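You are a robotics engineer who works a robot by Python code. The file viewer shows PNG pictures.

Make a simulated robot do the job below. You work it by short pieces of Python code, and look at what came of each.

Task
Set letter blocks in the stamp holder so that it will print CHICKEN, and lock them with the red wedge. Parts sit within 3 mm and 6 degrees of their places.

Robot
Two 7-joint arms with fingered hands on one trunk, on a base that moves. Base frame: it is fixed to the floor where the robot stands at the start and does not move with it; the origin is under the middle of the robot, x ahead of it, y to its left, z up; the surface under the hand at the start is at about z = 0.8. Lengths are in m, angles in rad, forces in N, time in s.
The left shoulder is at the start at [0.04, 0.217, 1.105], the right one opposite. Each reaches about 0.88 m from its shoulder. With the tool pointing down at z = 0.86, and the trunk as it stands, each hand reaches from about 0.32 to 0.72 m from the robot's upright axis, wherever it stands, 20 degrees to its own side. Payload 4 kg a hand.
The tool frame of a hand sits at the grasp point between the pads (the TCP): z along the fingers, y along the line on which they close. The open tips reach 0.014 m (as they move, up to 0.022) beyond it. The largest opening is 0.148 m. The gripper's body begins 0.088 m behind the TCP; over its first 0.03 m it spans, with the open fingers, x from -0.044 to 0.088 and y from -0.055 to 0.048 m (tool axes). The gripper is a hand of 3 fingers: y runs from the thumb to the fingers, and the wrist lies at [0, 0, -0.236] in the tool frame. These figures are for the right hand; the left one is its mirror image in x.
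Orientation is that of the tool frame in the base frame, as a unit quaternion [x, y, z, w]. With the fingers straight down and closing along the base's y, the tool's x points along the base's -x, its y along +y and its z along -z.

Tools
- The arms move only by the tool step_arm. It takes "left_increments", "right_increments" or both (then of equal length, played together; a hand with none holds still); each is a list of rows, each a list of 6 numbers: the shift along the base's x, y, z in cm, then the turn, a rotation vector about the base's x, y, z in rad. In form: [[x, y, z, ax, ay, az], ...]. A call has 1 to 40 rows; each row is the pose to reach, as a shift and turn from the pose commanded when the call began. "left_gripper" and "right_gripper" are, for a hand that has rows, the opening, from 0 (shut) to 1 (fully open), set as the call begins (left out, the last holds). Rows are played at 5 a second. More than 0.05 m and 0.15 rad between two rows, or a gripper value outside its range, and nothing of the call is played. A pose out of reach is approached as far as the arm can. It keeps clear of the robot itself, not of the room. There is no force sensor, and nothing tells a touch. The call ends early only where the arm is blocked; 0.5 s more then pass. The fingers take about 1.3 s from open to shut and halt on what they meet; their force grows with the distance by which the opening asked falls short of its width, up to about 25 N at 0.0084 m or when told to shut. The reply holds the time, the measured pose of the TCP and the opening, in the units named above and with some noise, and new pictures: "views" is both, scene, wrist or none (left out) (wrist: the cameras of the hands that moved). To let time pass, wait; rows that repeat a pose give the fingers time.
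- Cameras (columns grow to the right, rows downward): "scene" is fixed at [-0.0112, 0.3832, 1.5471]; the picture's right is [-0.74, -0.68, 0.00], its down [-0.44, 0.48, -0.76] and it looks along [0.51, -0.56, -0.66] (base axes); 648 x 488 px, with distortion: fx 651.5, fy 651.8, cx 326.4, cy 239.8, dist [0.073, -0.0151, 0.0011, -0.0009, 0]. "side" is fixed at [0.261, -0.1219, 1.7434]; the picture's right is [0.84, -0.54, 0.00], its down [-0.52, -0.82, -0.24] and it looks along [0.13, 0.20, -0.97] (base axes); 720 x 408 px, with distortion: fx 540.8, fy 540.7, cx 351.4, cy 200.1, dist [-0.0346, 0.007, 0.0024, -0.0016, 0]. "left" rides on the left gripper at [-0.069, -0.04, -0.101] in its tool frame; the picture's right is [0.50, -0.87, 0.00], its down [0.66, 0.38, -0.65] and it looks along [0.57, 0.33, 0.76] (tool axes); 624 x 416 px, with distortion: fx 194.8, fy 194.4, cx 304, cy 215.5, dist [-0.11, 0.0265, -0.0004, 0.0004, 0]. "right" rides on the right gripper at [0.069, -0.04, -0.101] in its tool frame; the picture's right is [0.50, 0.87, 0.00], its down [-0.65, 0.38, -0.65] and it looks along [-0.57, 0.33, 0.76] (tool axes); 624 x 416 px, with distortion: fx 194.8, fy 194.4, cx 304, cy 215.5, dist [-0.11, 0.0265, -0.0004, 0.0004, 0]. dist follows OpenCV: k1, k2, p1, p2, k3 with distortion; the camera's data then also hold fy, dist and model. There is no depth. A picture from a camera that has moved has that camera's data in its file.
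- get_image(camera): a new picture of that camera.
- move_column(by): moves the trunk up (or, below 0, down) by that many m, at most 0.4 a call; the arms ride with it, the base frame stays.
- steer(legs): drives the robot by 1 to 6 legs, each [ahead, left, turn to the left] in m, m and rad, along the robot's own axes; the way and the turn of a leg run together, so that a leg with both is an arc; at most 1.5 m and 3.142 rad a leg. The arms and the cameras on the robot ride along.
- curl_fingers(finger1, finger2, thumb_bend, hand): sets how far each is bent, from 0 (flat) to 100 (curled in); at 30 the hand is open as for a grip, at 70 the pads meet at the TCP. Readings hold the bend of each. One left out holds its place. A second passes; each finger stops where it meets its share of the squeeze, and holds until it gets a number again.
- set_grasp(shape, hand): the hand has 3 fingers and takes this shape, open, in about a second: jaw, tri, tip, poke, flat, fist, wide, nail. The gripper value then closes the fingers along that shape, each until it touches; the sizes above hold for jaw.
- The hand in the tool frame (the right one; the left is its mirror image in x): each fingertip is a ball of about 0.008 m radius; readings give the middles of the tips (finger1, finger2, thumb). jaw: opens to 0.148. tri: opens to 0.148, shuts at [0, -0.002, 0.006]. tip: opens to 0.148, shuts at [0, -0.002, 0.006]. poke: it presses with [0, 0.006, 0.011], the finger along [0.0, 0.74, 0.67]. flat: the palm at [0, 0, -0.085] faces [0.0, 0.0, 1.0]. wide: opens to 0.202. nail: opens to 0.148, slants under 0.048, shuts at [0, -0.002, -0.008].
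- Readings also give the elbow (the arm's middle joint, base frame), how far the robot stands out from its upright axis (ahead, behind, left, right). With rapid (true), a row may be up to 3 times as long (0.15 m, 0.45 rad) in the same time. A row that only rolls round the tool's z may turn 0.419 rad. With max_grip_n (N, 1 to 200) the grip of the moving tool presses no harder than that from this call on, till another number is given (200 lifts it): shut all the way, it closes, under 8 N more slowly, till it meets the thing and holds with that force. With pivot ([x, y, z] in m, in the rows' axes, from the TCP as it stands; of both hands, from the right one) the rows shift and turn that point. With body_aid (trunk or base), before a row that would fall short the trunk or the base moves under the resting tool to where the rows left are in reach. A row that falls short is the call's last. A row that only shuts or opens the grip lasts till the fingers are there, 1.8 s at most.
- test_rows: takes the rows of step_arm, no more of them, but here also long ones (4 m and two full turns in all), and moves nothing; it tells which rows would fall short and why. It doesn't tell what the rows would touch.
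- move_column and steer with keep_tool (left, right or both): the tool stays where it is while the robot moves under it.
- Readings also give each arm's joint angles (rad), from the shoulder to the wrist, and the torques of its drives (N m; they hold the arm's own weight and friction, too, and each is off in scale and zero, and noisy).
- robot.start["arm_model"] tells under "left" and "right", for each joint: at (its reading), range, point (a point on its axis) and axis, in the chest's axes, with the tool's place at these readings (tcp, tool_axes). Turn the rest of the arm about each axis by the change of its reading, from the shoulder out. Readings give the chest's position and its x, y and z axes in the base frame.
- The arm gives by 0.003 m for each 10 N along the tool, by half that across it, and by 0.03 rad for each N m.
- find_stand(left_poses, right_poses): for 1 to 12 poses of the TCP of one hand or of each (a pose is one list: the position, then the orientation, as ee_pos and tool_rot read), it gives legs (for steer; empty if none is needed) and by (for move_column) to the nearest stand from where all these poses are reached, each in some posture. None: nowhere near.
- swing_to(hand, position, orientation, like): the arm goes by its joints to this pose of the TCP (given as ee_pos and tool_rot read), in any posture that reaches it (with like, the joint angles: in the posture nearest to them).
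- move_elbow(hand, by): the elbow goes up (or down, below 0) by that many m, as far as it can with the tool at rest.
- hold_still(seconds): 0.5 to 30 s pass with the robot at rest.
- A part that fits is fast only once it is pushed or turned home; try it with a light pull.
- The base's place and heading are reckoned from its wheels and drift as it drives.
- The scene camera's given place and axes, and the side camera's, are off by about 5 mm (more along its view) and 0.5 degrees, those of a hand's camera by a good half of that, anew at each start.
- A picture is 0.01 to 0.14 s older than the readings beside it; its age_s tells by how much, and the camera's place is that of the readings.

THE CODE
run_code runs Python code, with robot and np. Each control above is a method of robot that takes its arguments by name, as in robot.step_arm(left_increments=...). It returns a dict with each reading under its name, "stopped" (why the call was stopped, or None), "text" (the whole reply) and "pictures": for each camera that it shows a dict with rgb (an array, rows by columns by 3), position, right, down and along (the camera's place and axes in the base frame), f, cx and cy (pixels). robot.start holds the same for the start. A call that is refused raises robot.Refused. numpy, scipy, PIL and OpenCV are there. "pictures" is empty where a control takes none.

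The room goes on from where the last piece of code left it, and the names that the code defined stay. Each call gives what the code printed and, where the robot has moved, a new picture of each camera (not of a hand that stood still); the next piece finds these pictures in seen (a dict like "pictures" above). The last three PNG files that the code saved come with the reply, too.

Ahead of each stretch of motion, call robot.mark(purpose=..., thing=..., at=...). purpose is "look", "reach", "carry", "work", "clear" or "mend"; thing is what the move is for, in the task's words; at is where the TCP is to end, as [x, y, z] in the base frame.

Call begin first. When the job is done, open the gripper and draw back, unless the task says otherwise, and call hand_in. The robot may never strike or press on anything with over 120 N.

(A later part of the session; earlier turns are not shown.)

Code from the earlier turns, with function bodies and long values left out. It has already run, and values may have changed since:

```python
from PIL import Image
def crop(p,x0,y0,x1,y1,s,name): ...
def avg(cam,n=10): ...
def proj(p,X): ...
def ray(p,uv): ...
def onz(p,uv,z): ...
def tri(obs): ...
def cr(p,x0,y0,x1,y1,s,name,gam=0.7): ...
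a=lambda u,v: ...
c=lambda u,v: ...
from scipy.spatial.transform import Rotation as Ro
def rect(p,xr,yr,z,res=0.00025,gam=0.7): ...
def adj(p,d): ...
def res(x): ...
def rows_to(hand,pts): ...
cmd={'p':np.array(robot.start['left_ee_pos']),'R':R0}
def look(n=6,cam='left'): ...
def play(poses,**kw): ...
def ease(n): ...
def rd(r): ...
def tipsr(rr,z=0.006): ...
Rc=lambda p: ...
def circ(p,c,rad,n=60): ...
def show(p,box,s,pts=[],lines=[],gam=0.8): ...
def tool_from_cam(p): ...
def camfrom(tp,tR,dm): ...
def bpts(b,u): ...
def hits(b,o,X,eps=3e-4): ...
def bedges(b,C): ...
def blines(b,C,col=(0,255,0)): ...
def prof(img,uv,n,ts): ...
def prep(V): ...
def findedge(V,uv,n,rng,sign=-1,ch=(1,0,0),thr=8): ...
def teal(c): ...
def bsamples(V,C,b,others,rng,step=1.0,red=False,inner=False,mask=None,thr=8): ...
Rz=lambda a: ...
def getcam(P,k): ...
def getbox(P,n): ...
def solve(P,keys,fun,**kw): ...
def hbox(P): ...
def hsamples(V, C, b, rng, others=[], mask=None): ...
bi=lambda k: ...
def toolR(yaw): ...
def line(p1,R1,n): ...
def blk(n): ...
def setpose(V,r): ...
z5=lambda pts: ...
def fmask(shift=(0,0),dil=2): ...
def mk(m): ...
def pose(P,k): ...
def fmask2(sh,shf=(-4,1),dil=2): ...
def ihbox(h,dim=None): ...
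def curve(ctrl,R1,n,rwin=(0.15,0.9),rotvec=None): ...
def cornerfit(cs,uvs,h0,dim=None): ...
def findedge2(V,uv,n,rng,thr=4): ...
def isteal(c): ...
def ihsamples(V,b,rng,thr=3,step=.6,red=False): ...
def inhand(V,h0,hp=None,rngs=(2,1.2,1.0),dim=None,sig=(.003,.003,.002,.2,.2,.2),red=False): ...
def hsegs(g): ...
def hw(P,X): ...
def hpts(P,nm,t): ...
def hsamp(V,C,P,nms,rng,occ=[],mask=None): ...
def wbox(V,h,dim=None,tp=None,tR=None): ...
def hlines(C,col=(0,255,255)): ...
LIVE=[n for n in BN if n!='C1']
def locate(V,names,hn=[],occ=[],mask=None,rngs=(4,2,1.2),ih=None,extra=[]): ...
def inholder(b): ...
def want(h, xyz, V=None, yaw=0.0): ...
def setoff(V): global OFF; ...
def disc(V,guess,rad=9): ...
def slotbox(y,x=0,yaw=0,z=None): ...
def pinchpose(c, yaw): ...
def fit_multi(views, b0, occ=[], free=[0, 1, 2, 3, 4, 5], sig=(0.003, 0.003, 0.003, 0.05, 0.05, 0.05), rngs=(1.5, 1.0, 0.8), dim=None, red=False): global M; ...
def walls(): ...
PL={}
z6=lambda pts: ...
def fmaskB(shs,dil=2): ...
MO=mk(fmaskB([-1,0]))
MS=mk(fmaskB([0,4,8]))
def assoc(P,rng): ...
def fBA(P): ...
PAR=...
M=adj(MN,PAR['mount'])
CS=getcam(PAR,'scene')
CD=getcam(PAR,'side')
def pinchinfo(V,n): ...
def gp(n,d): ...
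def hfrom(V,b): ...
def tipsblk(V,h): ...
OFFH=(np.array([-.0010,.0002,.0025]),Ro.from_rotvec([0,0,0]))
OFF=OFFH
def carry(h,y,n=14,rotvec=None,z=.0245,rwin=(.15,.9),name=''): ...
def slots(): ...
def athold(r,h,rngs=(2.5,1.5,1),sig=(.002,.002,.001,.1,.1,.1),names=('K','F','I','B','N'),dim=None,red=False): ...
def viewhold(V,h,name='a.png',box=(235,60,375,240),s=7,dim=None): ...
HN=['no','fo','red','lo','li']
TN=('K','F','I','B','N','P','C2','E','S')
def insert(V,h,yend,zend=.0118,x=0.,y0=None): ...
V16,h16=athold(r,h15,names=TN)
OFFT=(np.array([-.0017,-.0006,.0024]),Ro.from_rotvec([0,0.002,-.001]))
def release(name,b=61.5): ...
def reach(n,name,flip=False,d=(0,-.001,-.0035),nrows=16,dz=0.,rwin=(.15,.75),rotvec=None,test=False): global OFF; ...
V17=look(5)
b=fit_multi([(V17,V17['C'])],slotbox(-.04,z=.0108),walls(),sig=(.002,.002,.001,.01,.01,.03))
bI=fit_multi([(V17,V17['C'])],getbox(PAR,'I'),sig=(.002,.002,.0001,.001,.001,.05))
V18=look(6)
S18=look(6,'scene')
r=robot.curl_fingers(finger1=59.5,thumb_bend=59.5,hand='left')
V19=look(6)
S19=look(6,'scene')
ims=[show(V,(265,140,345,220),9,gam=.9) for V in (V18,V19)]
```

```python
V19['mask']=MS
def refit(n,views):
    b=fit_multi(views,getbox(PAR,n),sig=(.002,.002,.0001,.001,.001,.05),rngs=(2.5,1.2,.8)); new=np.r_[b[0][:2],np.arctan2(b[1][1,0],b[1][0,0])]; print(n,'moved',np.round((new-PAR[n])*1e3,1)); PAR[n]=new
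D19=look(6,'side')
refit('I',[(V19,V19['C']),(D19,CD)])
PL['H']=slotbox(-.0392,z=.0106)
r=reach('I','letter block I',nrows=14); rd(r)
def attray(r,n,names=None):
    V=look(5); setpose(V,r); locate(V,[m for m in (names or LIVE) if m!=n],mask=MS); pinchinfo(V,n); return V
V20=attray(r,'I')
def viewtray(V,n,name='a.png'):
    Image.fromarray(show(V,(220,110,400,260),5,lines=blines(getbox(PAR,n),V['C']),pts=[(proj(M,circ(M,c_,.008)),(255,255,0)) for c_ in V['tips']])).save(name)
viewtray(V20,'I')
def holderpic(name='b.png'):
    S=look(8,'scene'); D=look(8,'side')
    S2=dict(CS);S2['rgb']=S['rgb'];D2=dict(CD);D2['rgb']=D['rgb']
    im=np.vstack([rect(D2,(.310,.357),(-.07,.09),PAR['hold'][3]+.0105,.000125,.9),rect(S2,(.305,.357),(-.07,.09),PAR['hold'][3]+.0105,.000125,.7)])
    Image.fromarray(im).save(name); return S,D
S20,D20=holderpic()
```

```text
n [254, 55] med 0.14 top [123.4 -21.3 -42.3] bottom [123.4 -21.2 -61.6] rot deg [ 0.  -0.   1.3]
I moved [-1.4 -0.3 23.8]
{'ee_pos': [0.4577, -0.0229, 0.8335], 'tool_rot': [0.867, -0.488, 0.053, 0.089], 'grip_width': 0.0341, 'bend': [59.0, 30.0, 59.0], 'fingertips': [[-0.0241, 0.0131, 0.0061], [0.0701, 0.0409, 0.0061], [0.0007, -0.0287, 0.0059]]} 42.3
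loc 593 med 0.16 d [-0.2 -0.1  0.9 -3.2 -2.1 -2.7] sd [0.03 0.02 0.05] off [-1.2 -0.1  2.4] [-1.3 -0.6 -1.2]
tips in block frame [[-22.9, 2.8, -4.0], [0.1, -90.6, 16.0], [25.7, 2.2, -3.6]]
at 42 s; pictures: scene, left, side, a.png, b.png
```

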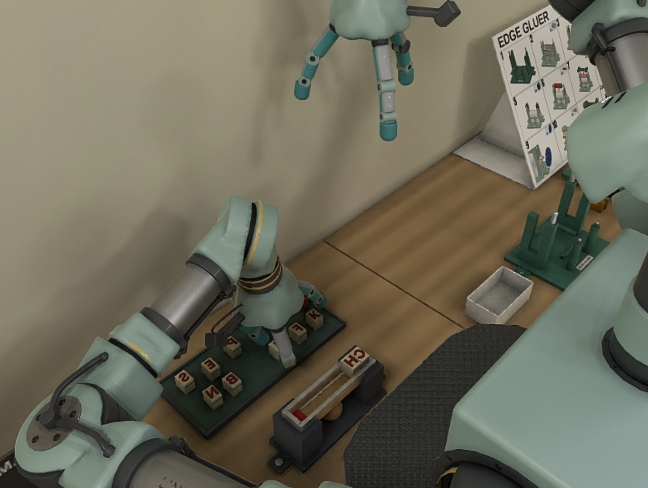

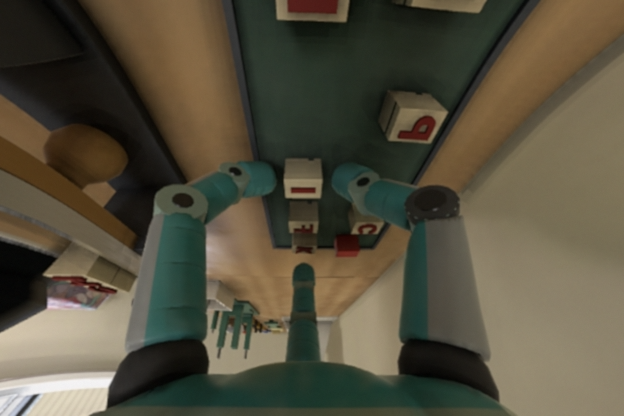

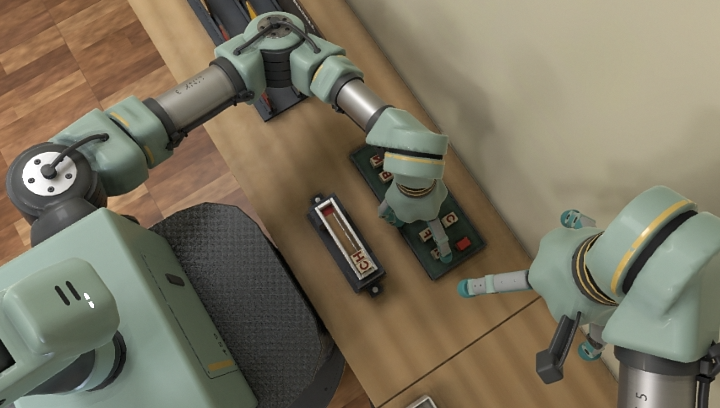

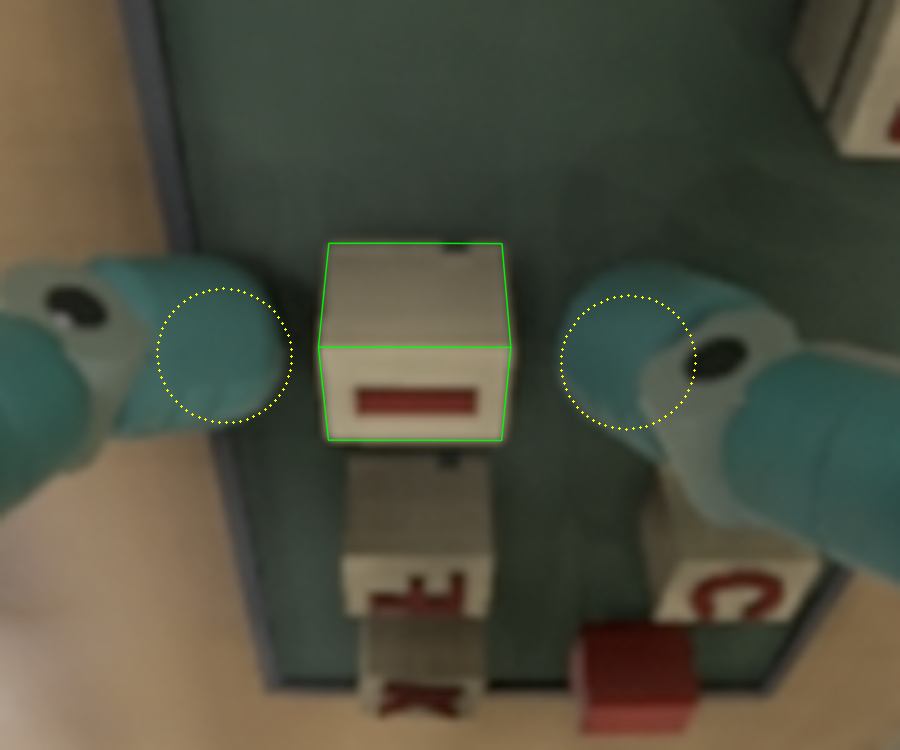

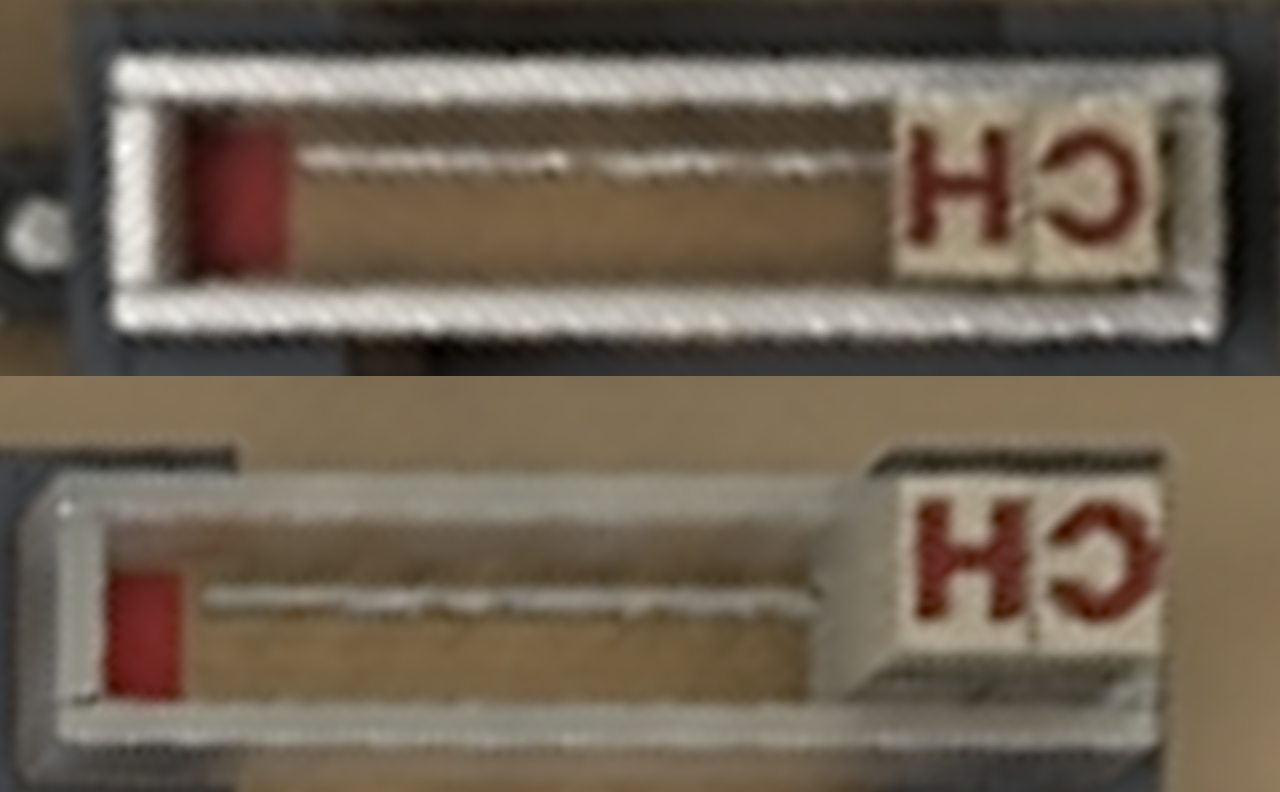

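```python
PL['C1']=slotbox(-.0555,z=.0106); PL['H']=slotbox(-.0386,z=.0106)
SIG=(.002,.002,.001,.1,.012,.02)
def grip(n,V0_,b=64.3,flip=False):
    r=robot.curl_fingers(finger1=b,thumb_bend=b,hand='left'); rd(r)
    V=look(5); setpose(V,r); V['p'],V['R']=V0_['p'],V0_['R']
    bx=getbox(PAR,n); bx=(bx[0],bx[1]@Rz(np.pi if flip else 0),bx[2])
    h=inhand(V,hfrom(V,bx),rngs=(4,2,1),sig=SIG); tipsblk(V,h)
    return V,h,r
V21,h,r=grip('I',V20)
T=V21['tips']; sep=np.linalg.norm(T[0]-T[2]); print(sep)
Image.fromarray(show(V21,(250,130,360,230),8,lines=blines(ihbox(h),M),pts=[(V21['Q'],(255,0,0))])).save('b.png')
if sep<.0365:
    LIVE.remove('I'); OFF=OFFH
    r=carry(h,-.0185,n=12,name='letter block I'); rd(r)
    V22,h22=athold(r,h,names=TN,sig=SIG); viewhold(V22,h22)
```

```text
{'ee_pos': [0.4576, -0.0229, 0.8335], 'tool_rot': [0.867, -0.488, 0.053, 0.089], 'grip_width': 0.0205, 'bend': [63.0, 30.0, 64.0], 'fingertips': [[-0.0164, 0.0108, 0.0061], [0.0701, 0.0409, 0.0061], [0.0, -0.0203, 0.0078]]} 43.6
inhand 236 med 0.15 [-8.8 -4.8  2.1] [-1.1  2.1  2.8] sd [0.1 0.1 0.2] [0.2 0.3 0.4]
tips in held block [[-17.3, -1.1, -4.3], [-5.1, -90.1, 13.2], [17.9, -1.8, -5.0]]
0.03520028408976268
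{'ee_pos': [0.3305, -0.0194, 0.8987], 'tool_rot': [0.849, -0.519, 0.06, 0.074], 'grip_width': 0.0191, 'bend': [63.0, 30.0, 64.0], 'fingertips': [[-0.0173, 0.0103, 0.0064], [0.0701, 0.0409, 0.0061], [0.0006, -0.0192, 0.0057]]} 46.6
inhand 201 med 0.15 [-7.5 -4.   2.7] [2.9 1.2 0.9] sd [0.1 0.1 0.2] [0.2 0.4 0.5]
tips in held block [[-17.2, 0.6, -4.3], [-1.8, -87.6, 19.7], [17.3, -0.5, -2.7]]
loc 675 med 0.15 d [ 1.   0.6  0.5 -2.7 -1.6 -1.8] sd [0.03 0.05 0.12] off [-2.5  0.8  1.5] [-1.2 -0.8  3.7]
top [ -1.7 -19.4  23.2] bottom [ -1.4 -18.1   3.9] rot deg [ 3.9 -1.  -1.7]
at 47 s; pictures: scene, left, side, b.png, a.png
```

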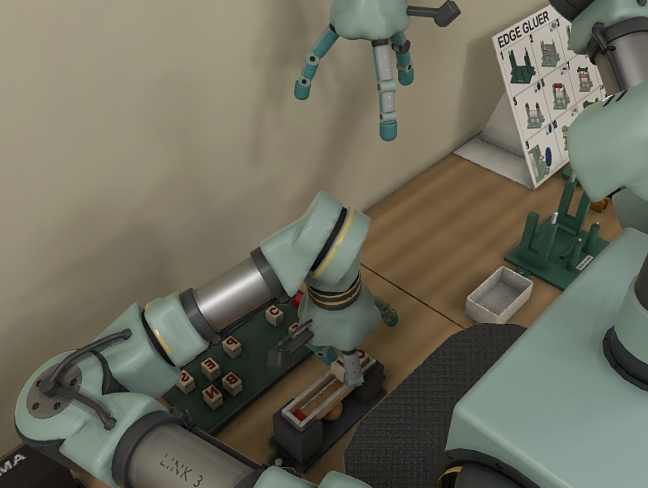

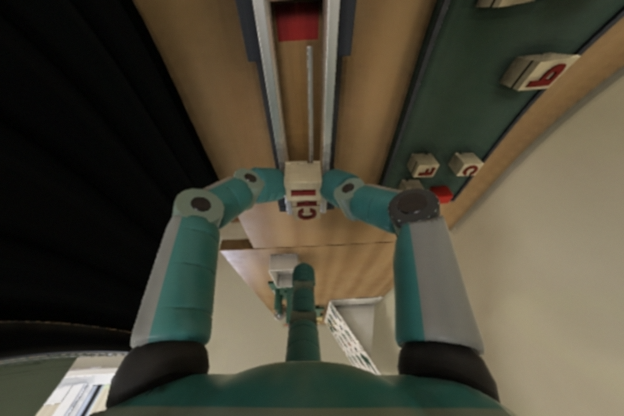

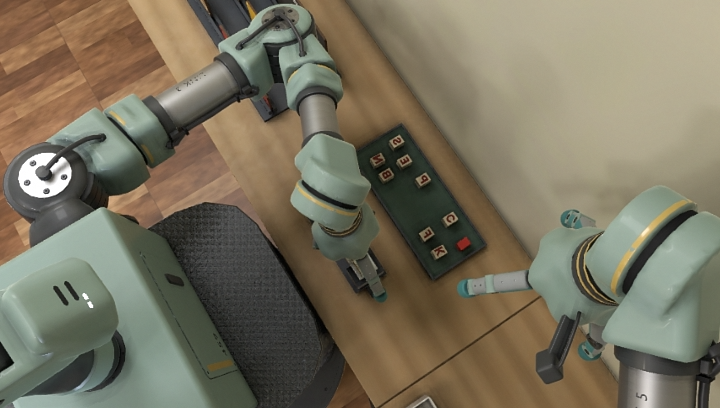

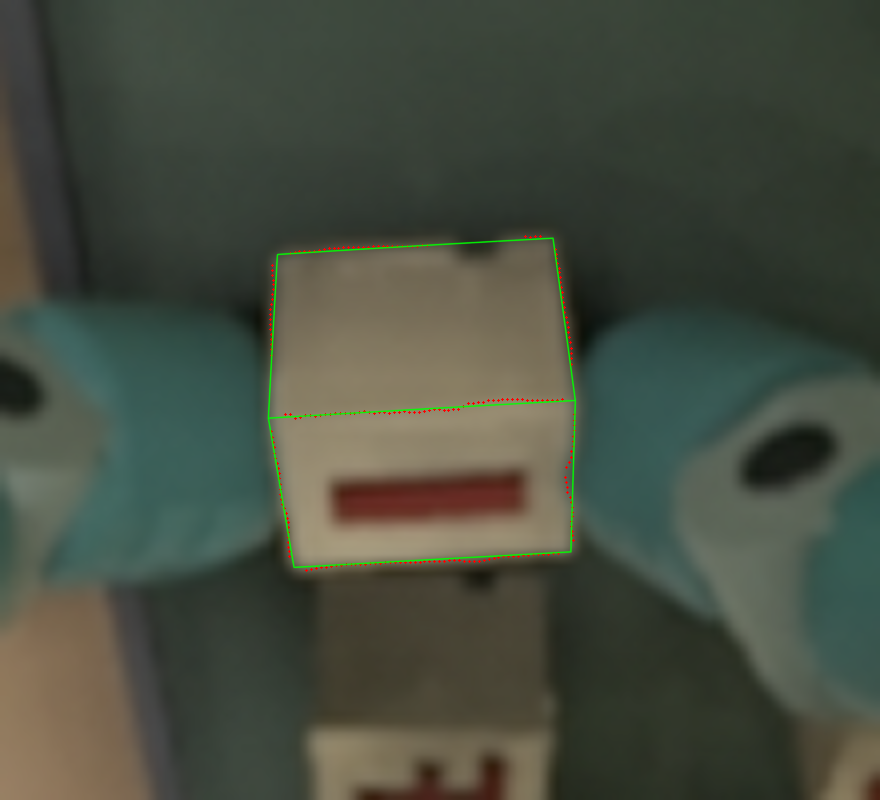

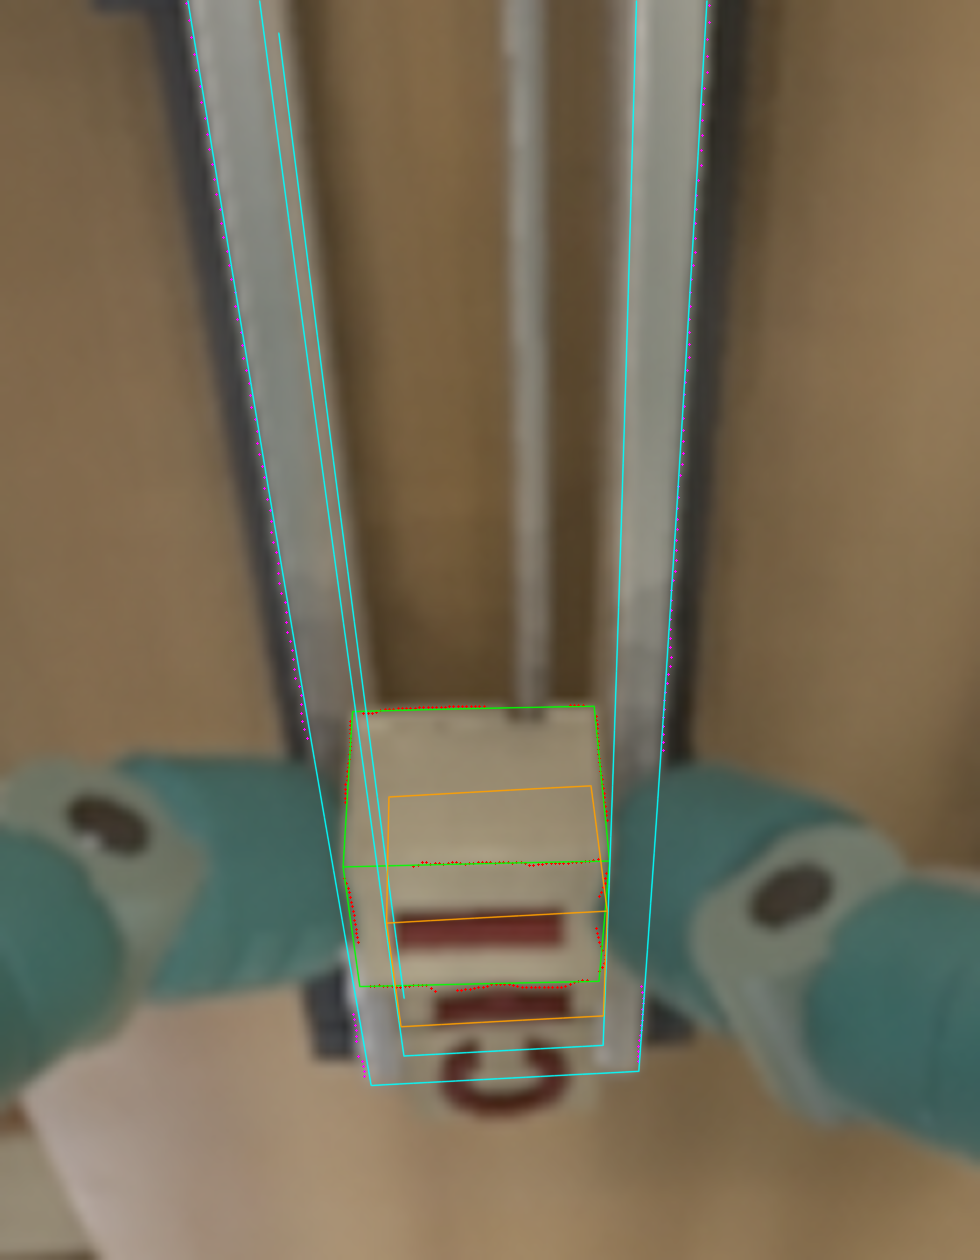

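```python
r=robot.hold_still(seconds=0.7); rd(r)
V23,h23=athold(r,h22,names=TN,sig=SIG)
```

```text
{'ee_pos': [0.3308, -0.0193, 0.899], 'tool_rot': [0.85, -0.519, 0.06, 0.074], 'grip_width': 0.0191, 'bend': [63.0, 30.0, 64.0], 'fingertips': [[-0.0173, 0.0103, 0.0064], [0.0701, 0.0409, 0.0061], [0.0006, -0.0192, 0.0057]]} 47.3
inhand 205 med 0.18 [-7.6 -4.   2.6] [2.7 1.2 0.8] sd [0.1 0.1 0.2] [0.2 0.4 0.4]
tips in held block [[-17.2, 0.5, -4.3], [-1.6, -87.7, 19.3], [17.3, -0.5, -2.7]]
loc 674 med 0.15 d [ 1.   0.6  0.3 -2.3 -1.2 -2.6] sd [0.03 0.05 0.12] off [-2.2  0.9  1.7] [-0.6 -0.3  4. ]
top [ -1.4 -19.3  23.4] bottom [ -1.1 -18.1   4.1] rot deg [ 3.7 -0.9 -1.8]
at 47 s; pictures: scene, side
```

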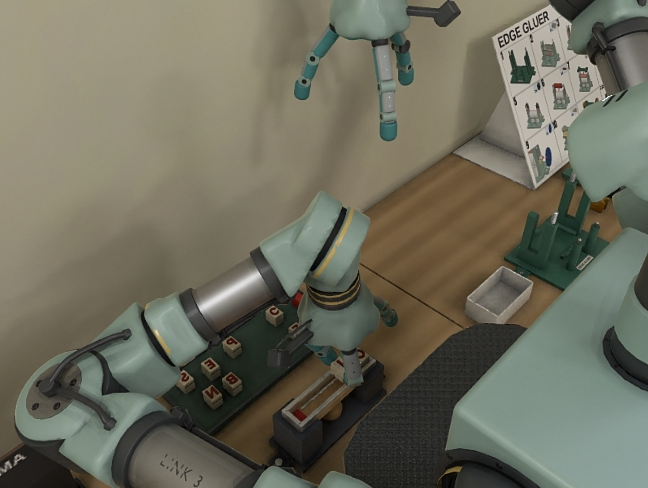

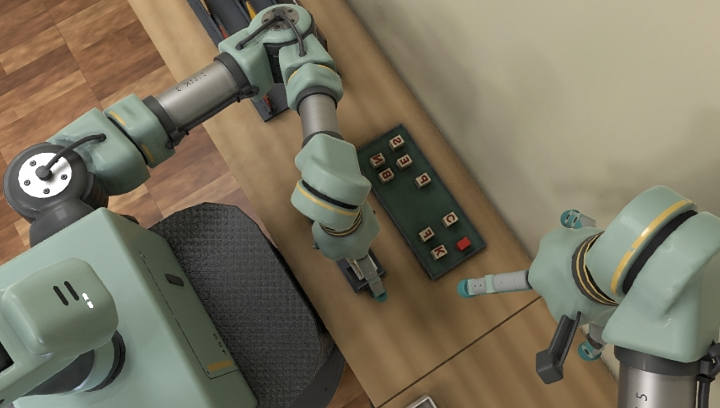

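```python
def blend(V,w=.7):
    global OFF
    setoff(V); OFF=(w*OFF[0]+(1-w)*np.array([-.0008,-.0003,.0024]),Ro.from_rotvec(w*OFF[1].as_rotvec()))
blend(V23); hI=h23.copy(); hI[4]*=.5
r=insert(V23,hI,-.0240,zend=.0126); rd(r)
V24,h24=athold(r,h23,names=TN,sig=SIG); viewhold(V24,h24)
```

```text
{'ee_pos': [0.3347, -0.0229, 0.8911], 'tool_rot': [0.854, -0.504, 0.066, 0.107], 'grip_width': 0.0201, 'bend': [63.0, 30.0, 64.0], 'fingertips': [[-0.0173, 0.0103, 0.0064], [0.0701, 0.0409, 0.0061], [0.0004, -0.0206, 0.0071]]} 49.2
inhand 221 med 0.21 [-8.1 -5.   3. ] [-1.2  2.2  3. ] sd [0.1 0.1 0.2] [0.2 0.4 0.4]
tips in held block [[-17.7, 0.6, -4.1], [-5.9, -89.5, 13.8], [17.8, -1.3, -3.5]]
loc 667 med 0.14 d [-1.  -0.1 -1.4 -1.  -4.3 -1.4] sd [0.03 0.04 0.1 ] off [-1.7  0.7  2.5] [ 2.4 -3.1 -0.8]
top [  0.8 -23.   12.7] bottom [  0.3 -24.3  -6.6] rot deg [-3.7  1.5  1.9]
at 49 s; pictures: scene, left, side, a.png
```

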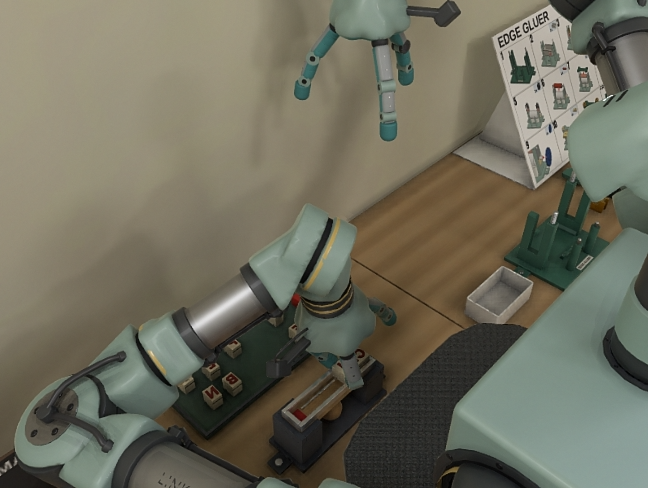

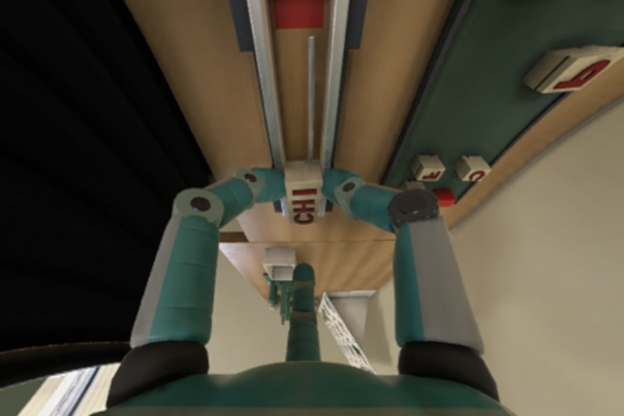

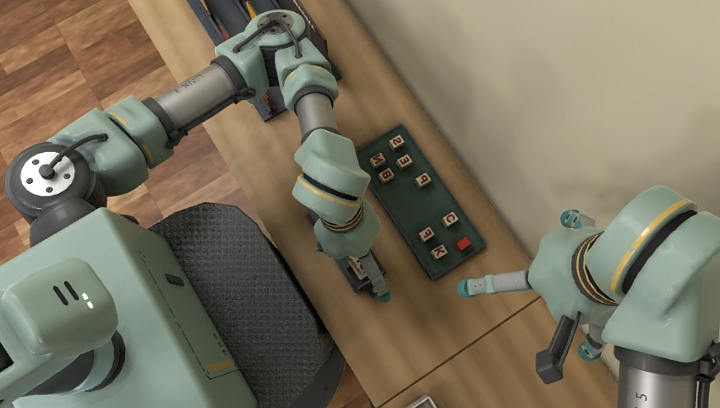

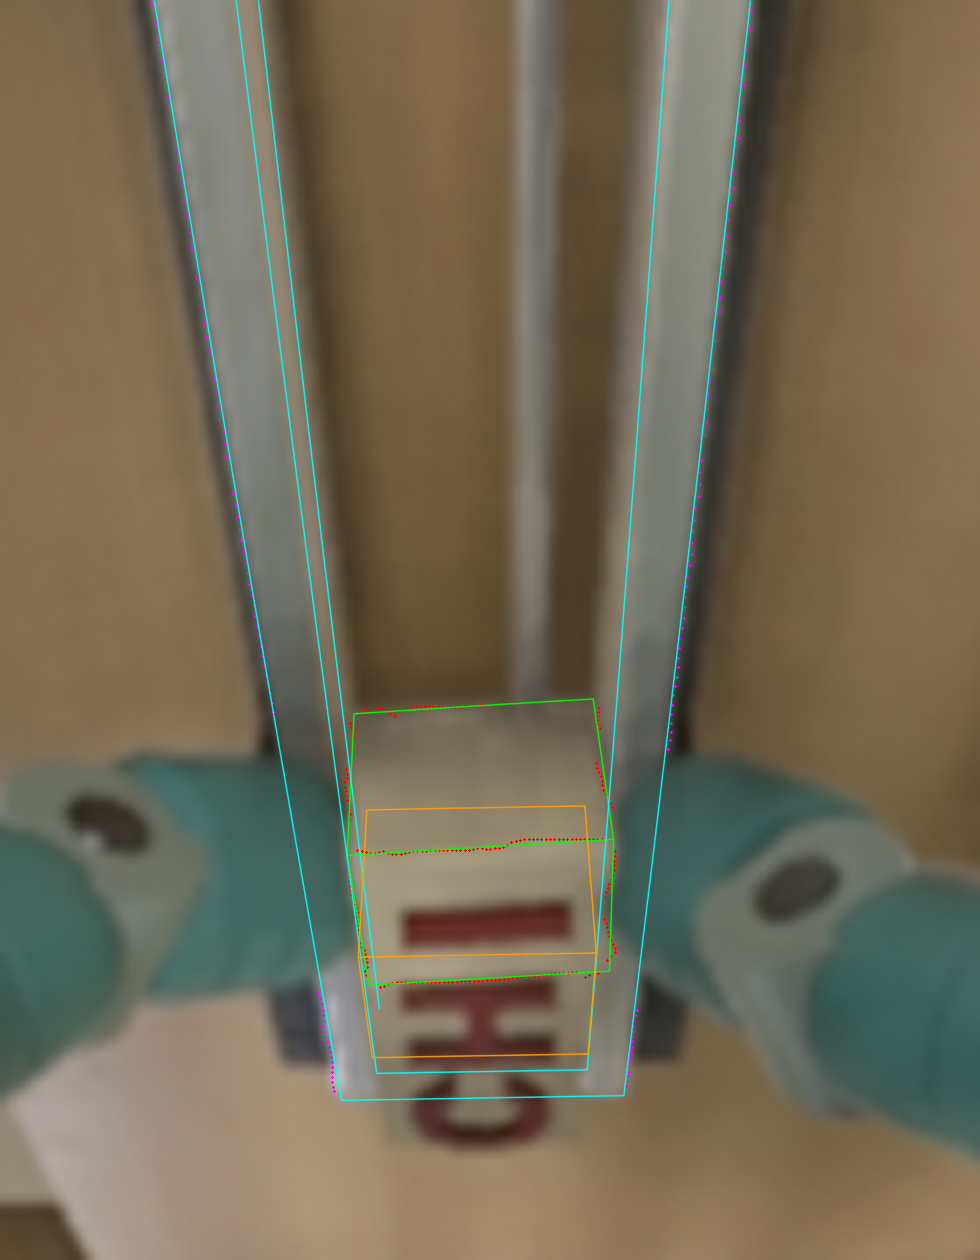

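```python
r=release('letter block I',59.5)
V25=look(5); Image.fromarray(show(V25,(255,130,355,240),8,gam=.9)).save('a.png')
from scipy.interpolate import PchipInterpolator
def mkrows(poses):
    rows=[];wp=np.zeros(3)
    for p,R in poses:
        w=(R*cmd['R'].inv()).as_rotvec(); a=np.linalg.norm(w)
        if a>1:
            w2=w-2*np.pi*w/a
            if np.linalg.norm(w2-wp)<np.linalg.norm(w-wp): w=w2
        wp=w; rows.append([float(v) for v in (*((p-cmd['p'])*100),*w)])
    return rows
def play(poses,**kw):
    r=robot.step_arm(left_increments=mkrows(poses),**kw)
    cmd['p'],cmd['R']=np.array(poses[-1][0]),poses[-1][1]
    if r['stopped'] or 'short' in r['text']: print('STOPPED',r['stopped'],r['text'])
    return r
def timed(ts,ps,R1,t0,t1,sign):
    Ra=cmd['R']; w=(R1*Ra.inv()).as_rotvec()
    if sign and w[2]*sign<0: w=w-2*np.pi*w/np.linalg.norm(w)
    f=PchipInterpolator([-1,0]+list(ts)+[ts[-1]+1],np.array([cmd['p']]*2+list(ps)+[ps[-1]]),axis=0); out=[]
    for t in range(1,ts[-1]+1):
        u=np.clip((t-t0)/(t1-t0),0,1); a=.12
        u=(u*u/(2*a) if u<a else (1-a-(1-u)**2/(2*a) if u>1-a else u-a/2))/(1-a)
        out.append((f(t),Ro.from_rotvec(w*u)*Ra))
    return out
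def check(poses):
    ex=np.array([[-.085,-.05,-.105],[-.075,-.06,-.105],[-.09,-.035,-.105],[.079,.046,.006],[.07,.041,.015],[-.055,.035,-.045],[0,-.068,-.045]])
    X=np.array([p+R.apply(ex) for p,R in poses]); print('max x',X[...,0].max(),'min x',X[...,0].min(),'max turn',max((a[1]*b[1].inv()).magnitude() for a,b in zip(poses,poses[1:])))
    print(robot.test_rows(left_increments=mkrows(poses))['text'])
def flipreach(n):
    global OFF
    OFF=OFFT; p1,R1=pinchpose(gp(n,[0,.001,-.003]),PAR[n][2]+np.pi); p0=cmd['p'].copy()
    ph=p1+[0,0,.019]; zc=p0[2]+.028
    mid=lambda x:np.r_[x,p0[1]+(p1[1]-p0[1])*(x-p0[0])/(p1[0]-p0[0])]
    return p1,R1,timed([4,15,24,30],[np.r_[mid(p0[0]+.003),zc-.004],np.r_[mid((p0[0]+p1[0])/2-.01),zc],np.r_[mid(p1[0]-.025),.885],ph],R1,2,28,-1)
p1,R1,poses=flipreach('C2'); check(poses)
```

```text
{'ee_pos': [0.3349, -0.0229, 0.8908], 'tool_rot': [0.854, -0.504, 0.066, 0.107], 'grip_width': 0.0344, 'bend': [59.0, 30.0, 59.0], 'fingertips': [[-0.0244, 0.0141, 0.0067], [0.0701, 0.0409, 0.0061], [0.0003, -0.0292, 0.0058]]} 50.5
max x 0.567049598315783 min x 0.27813265998890446 max turn 0.13688164653566612
every row is in reach
left fingertips at the last pose, as now bent (base frame): [[0.532, -0.056, 0.845], [0.509, 0.038, 0.865], [0.483, -0.056, 0.845]]
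at 51 s; pictures: scene, left, side, a.png
```

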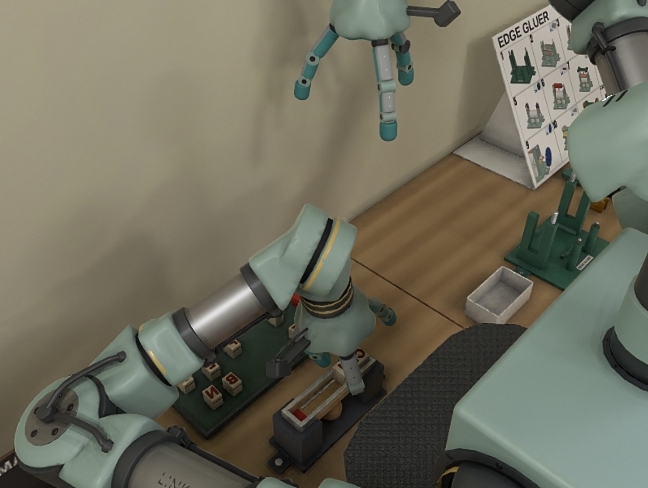

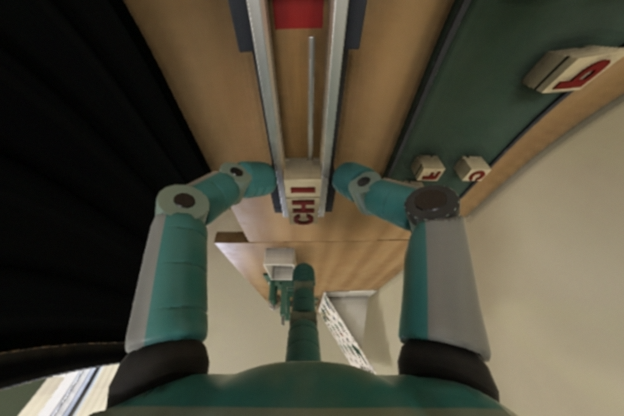

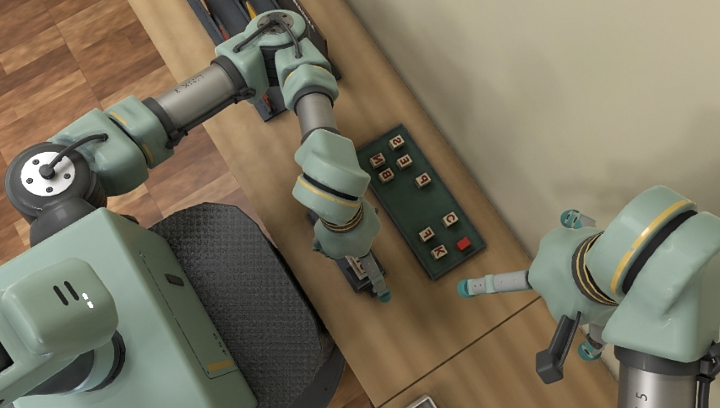

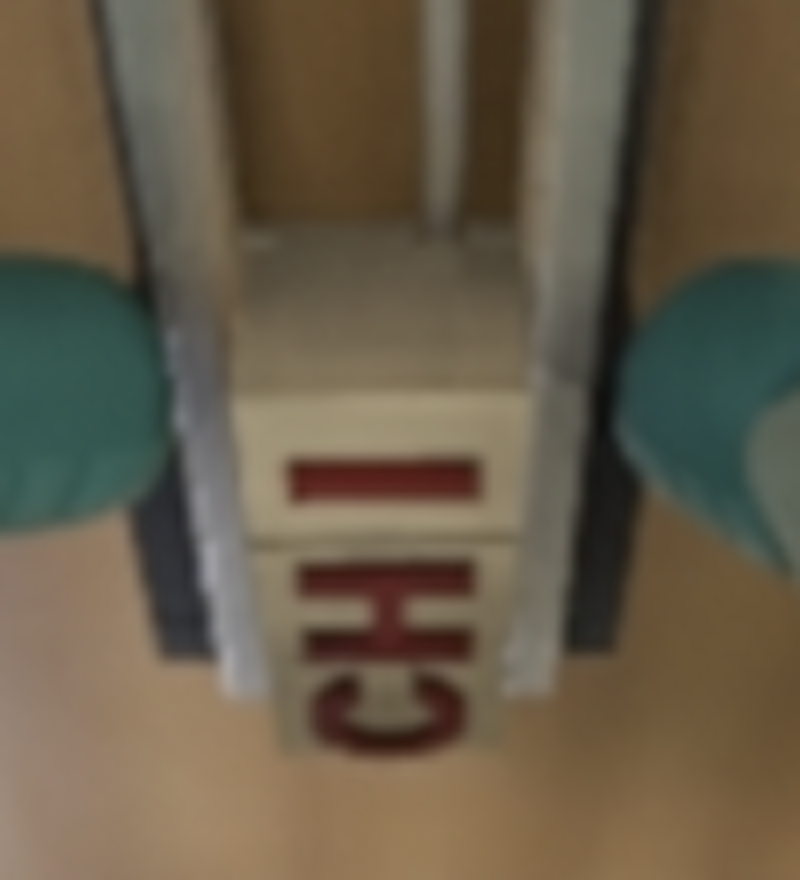

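```python
PL['I']=slotbox(-.0225,z=.0106); PL['H']=slotbox(-.0394,z=.0106)
robot.mark(purpose='reach',thing='second letter block C',at=[float(v) for v in p1])
r=play(poses); rd(r); print(r['left_joint angles'])
V26=attray(r,'C2'); viewtray(V26,'C2'); S26,D26=holderpic()
```

```text
{'ee_pos': [0.5081, -0.0443, 0.8539], 'tool_rot': [0.498, 0.861, 0.091, -0.054], 'grip_width': 0.0349, 'bend': [59.0, 30.0, 59.0], 'fingertips': [[-0.0251, 0.0146, 0.006], [0.0701, 0.0409, 0.0061], [0.0003, -0.0292, 0.0058]]} 56.9
[1.733, -0.075, -1.873, 1.265, -1.963, 1.85, -1.911]
loc 428 med 0.15 d [ 0.2  0.8  0.1  0.3  1.3 -0. ] sd [0.08 0.05 0.12] off [-1.4  0.1  2.6] [2.8 6.  7.6]
tips in block frame [[25.6, -1.5, 15.7], [0.0, 91.7, 35.8], [-25.1, -1.9, 16.1]]
at 57 s; pictures: scene, left, side, a.png, b.png
```

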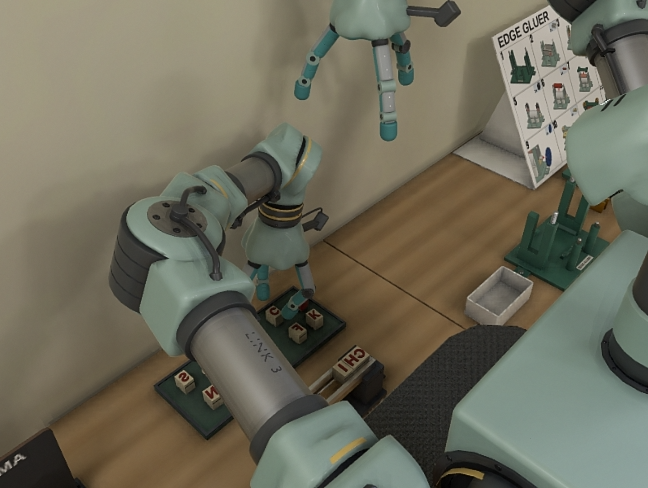

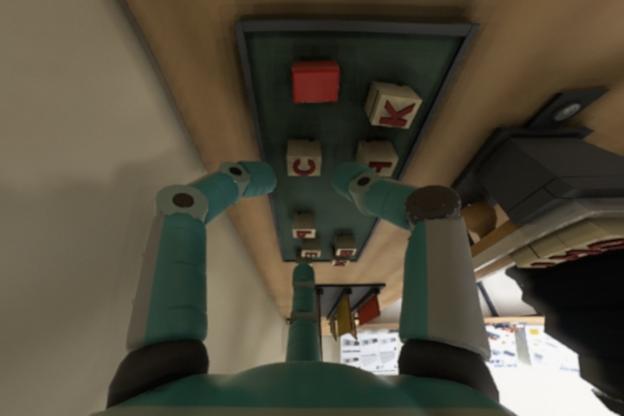

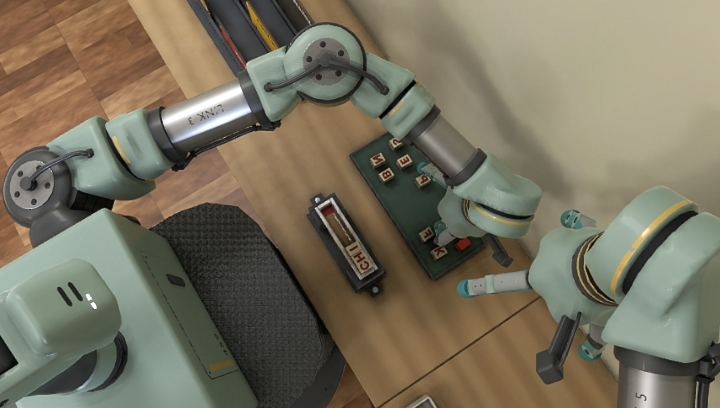

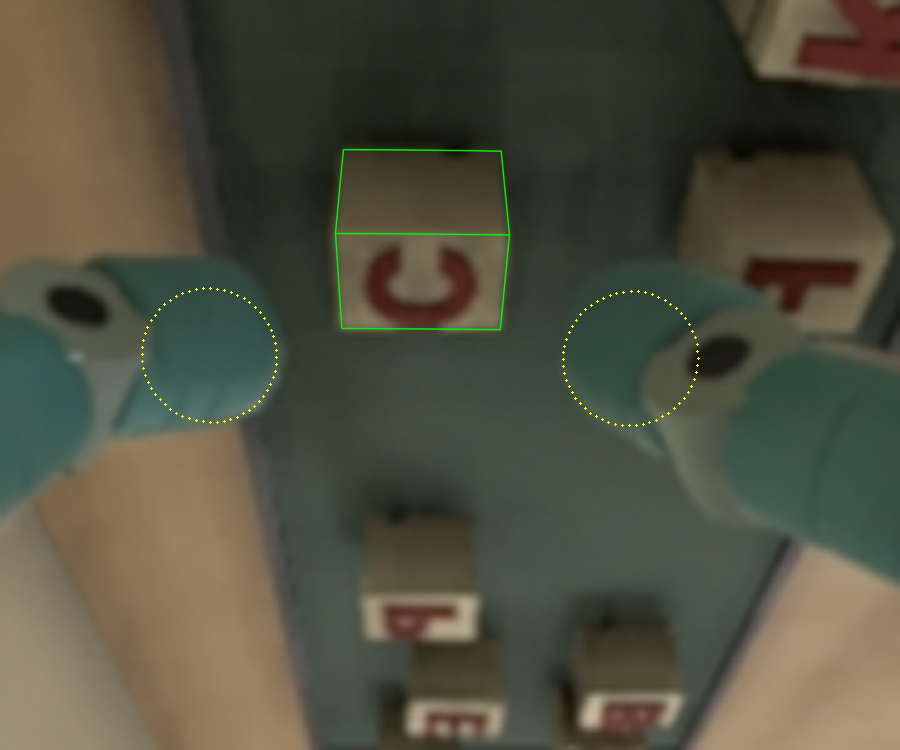

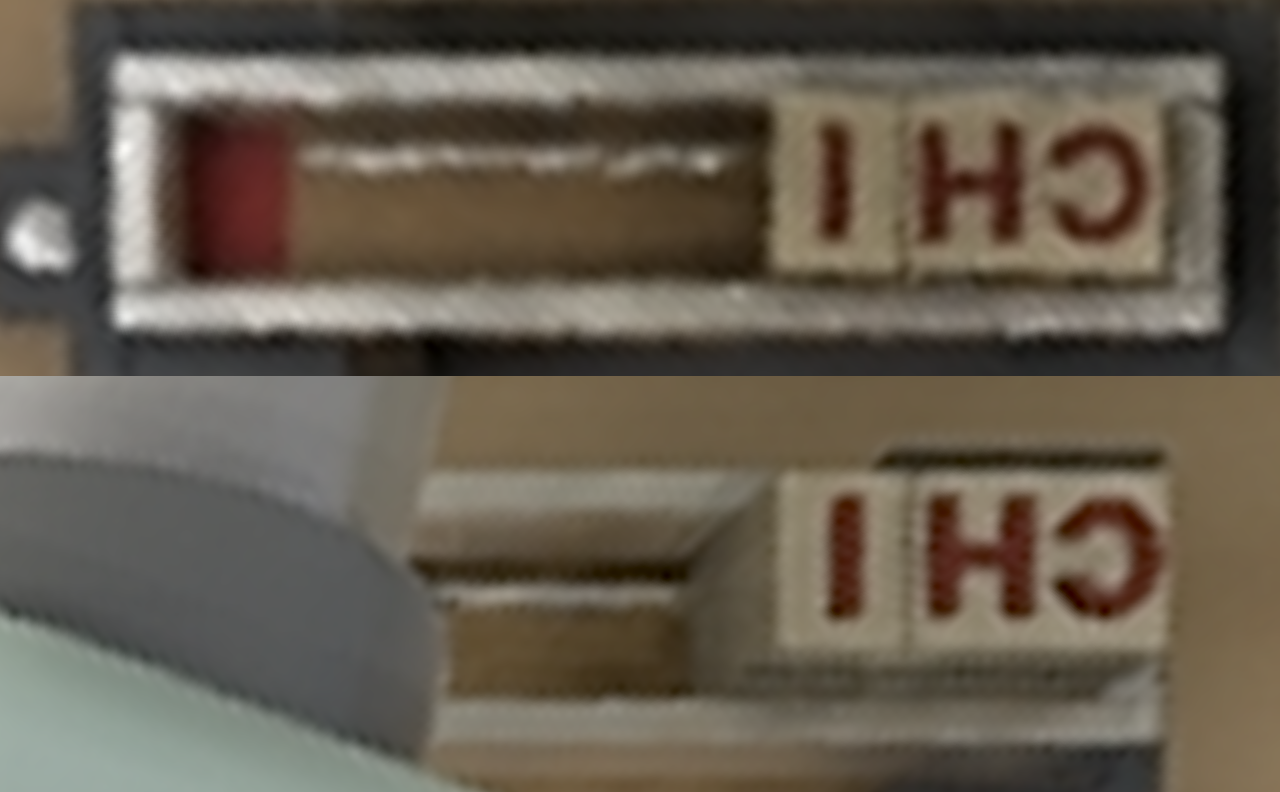

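```python
PL['C1']=slotbox(-.0562,z=.0106); PL['H']=slotbox(-.0401,z=.0106); PL['I']=slotbox(-.0229,z=.0106)
def descend(V,n,d,flip=False,w=.7):
    global OFF
    setoff(V); OFF=(w*OFF[0]+(1-w)*OFFT[0],Ro.from_rotvec(.5*OFF[1].as_rotvec()))
    pg,Rg=pinchpose(gp(n,d),PAR[n][2]+(np.pi if flip else 0)); p0=cmd['p'].copy()
    return play([(np.r_[(p0+(pg-p0)*a)[:2],p0[2]+(pg[2]-p0[2])*s],Rg) for s,a in zip([.12,.4,.68,.88,1],[.6,1,1,1,1])])
r=descend(V26,'C2',[.001,.0005,-.0033],True); rd(r)
V27=attray(r,'C2')
V28,h,r=grip('C2',V27,flip=True)
T=V28['tips']; sep=np.linalg.norm(T[0]-T[2]); print(sep)
Image.fromarray(show(V28,(250,130,360,230),8,lines=blines(ihbox(h),M),pts=[(V28['Q'],(255,0,0))])).save('b.png')
HNOM=np.array([-.0078,-.0040,.0028,np.radians(1.5),np.radians(.5),np.radians(.3)])
def flipcarry(y):
    global OFF
    OFF=(np.array([-.0016,0,.0022]),Ro.identity()); p1,R1=want(HNOM,[0,y,.0245]); p0=cmd['p'].copy(); zc=p1[2]+.018
    mid=lambda x:np.r_[x,p0[1]+(p1[1]-p0[1])*(x-p0[0])/(p1[0]-p0[0])]
    return p1,timed([5,10,18,27,32],[np.r_[mid(p0[0]-.002),p0[2]+.032],np.r_[mid(p0[0]-.22*(p0[0]-p1[0])),zc-.015],np.r_[mid((p0[0]+p1[0])/2-.012),zc],np.r_[mid(p1[0]+.012),zc-.003],p1],R1,3,29,1)
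p1,poses=flipcarry(-.0025); check(poses)
```

```text
{'ee_pos': [0.5091, -0.0453, 0.8343], 'tool_rot': [0.502, 0.858, 0.091, -0.051], 'grip_width': 0.0349, 'bend': [59.0, 30.0, 59.0], 'fingertips': [[-0.0251, 0.0146, 0.006], [0.0701, 0.0409, 0.0061], [0.0003, -0.0292, 0.0058]]} 58.3
loc 390 med 0.17 d [0.7 1.3 0.4 2.  1.6 0.3] sd [0.07 0.06 0.11] off [-0.7  0.4  2.8] [3.1 3.2 2.3]
tips in block frame [[27.0, -2.4, -3.5], [2.3, 91.2, 16.4], [-23.7, -2.2, -3.3]]
{'ee_pos': [0.5091, -0.0454, 0.8344], 'tool_rot': [0.502, 0.858, 0.091, -0.051], 'grip_width': 0.0201, 'bend': [63.0, 30.0, 63.0], 'fingertips': [[-0.0161, 0.0106, 0.0058], [0.0701, 0.0409, 0.0061], [0.0007, -0.0197, 0.006]]} 59.6
inhand 206 med 0.11 [-8.5 -4.8  2.7] [-0.6  1.1  3. ] sd [0.1 0.1 0.2] [0.2 0.3 0.3]
tips in held block [[-17.2, -0.8, -3.1], [-5.3, -89.6, 14.6], [17.5, -2.0, -2.8]]
0.03464635622976823
max x 0.5692918925349901 min x 0.27758197330544365 max turn 0.1375696437941908
every row is in reach
left fingertips at the last pose, as now bent (base frame): [[0.316, 0.006, 0.893], [0.333, -0.083, 0.914], [0.351, 0.006, 0.893]]
at 60 s; pictures: scene, left, side, b.png
```

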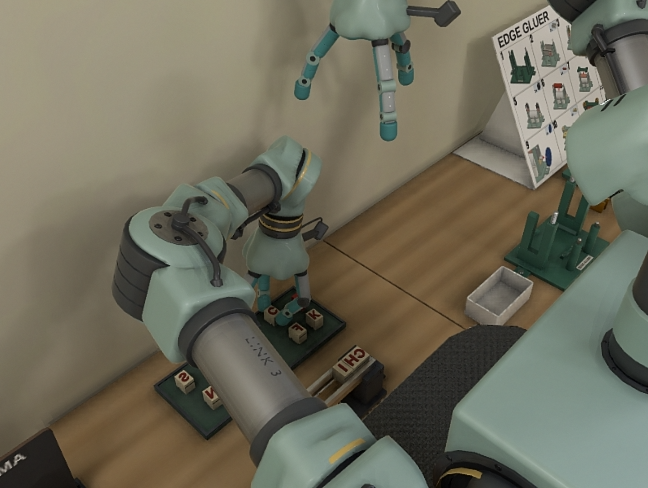

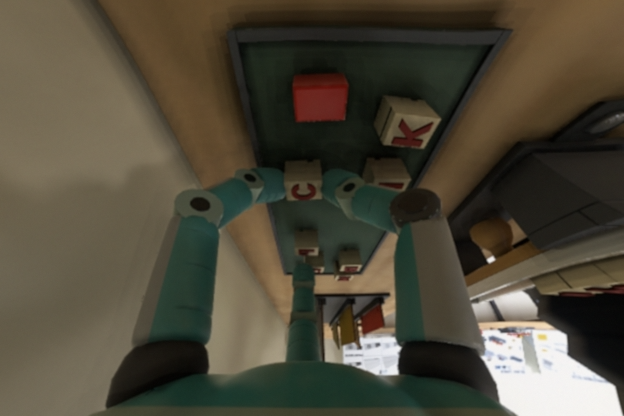

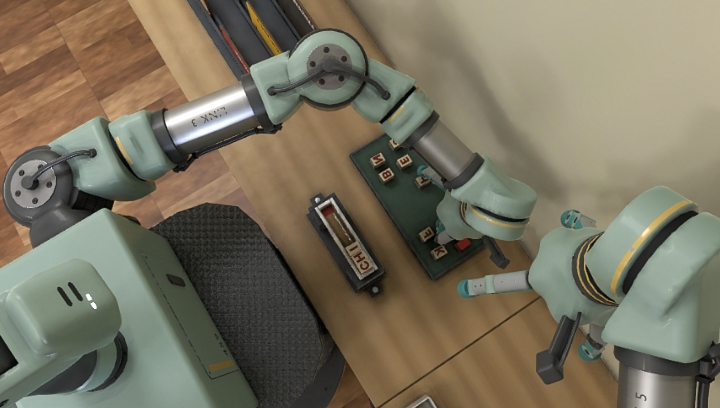

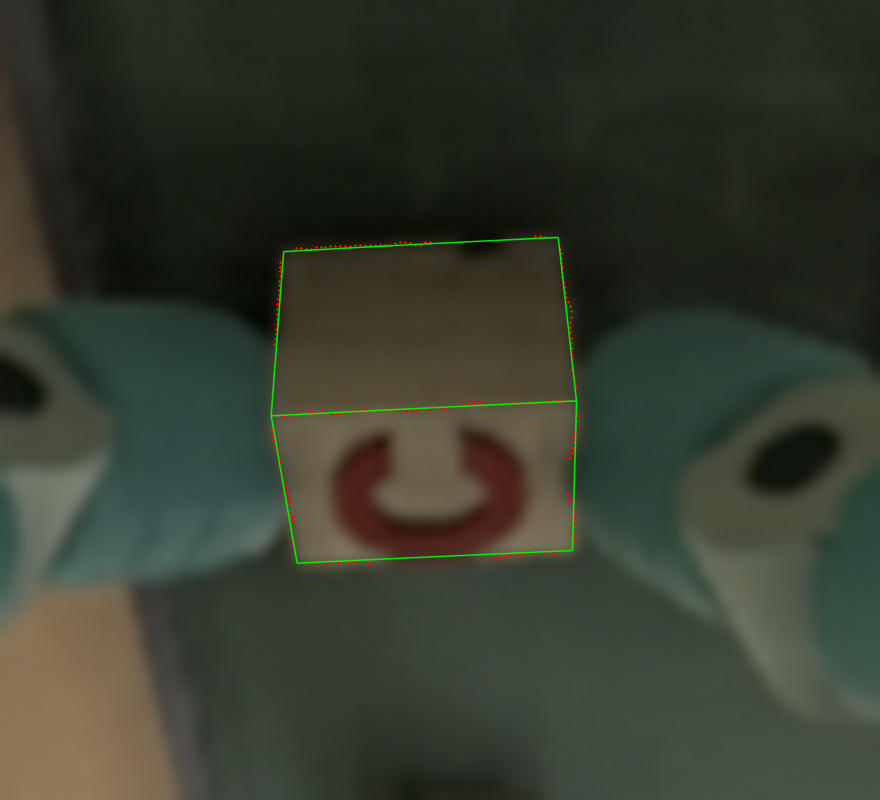

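```python
LIVE.remove('C2')
robot.mark(purpose='carry',thing='second letter block C',at=[float(p1[0]),float(p1[1]-.006),float(p1[2]-.012)])
r=play(poses); rd(r)
V29,h29=athold(r,HNOM,names=TN,sig=SIG); viewhold(V29,h29)
```

```text
{'ee_pos': [0.3348, -0.0017, 0.8999], 'tool_rot': [0.859, -0.499, 0.063, 0.099], 'grip_width': 0.0195, 'bend': [64.0, 30.0, 64.0], 'fingertips': [[-0.0173, 0.0104, 0.0054], [0.0701, 0.0409, 0.0061], [0.0007, -0.0197, 0.006]]} 66.5
inhand 169 med 0.16 [-7.8 -5.3  3.4] [1.5 2.7 2.4] sd [0.1 0.1 0.2] [0.3 0.4 0.4]
tips in held block [[-18.2, 0.7, -2.9], [-5.7, -88.5, 18.3], [16.8, -1.5, -1.7]]
loc 931 med 0.19 d [-0.8 -0.1  0.6 -2.8 -1.2 -4.6] sd [0.03 0.04 0.12] off [-1.4  0.1  1.7] [-2.2 -3.1 -1. ]
top [ 1.3 -2.  23.4] bottom [ 0.7 -2.   4. ] rot deg [-0.2  2.   2.1]
at 66 s; pictures: scene, left, side, a.png
```

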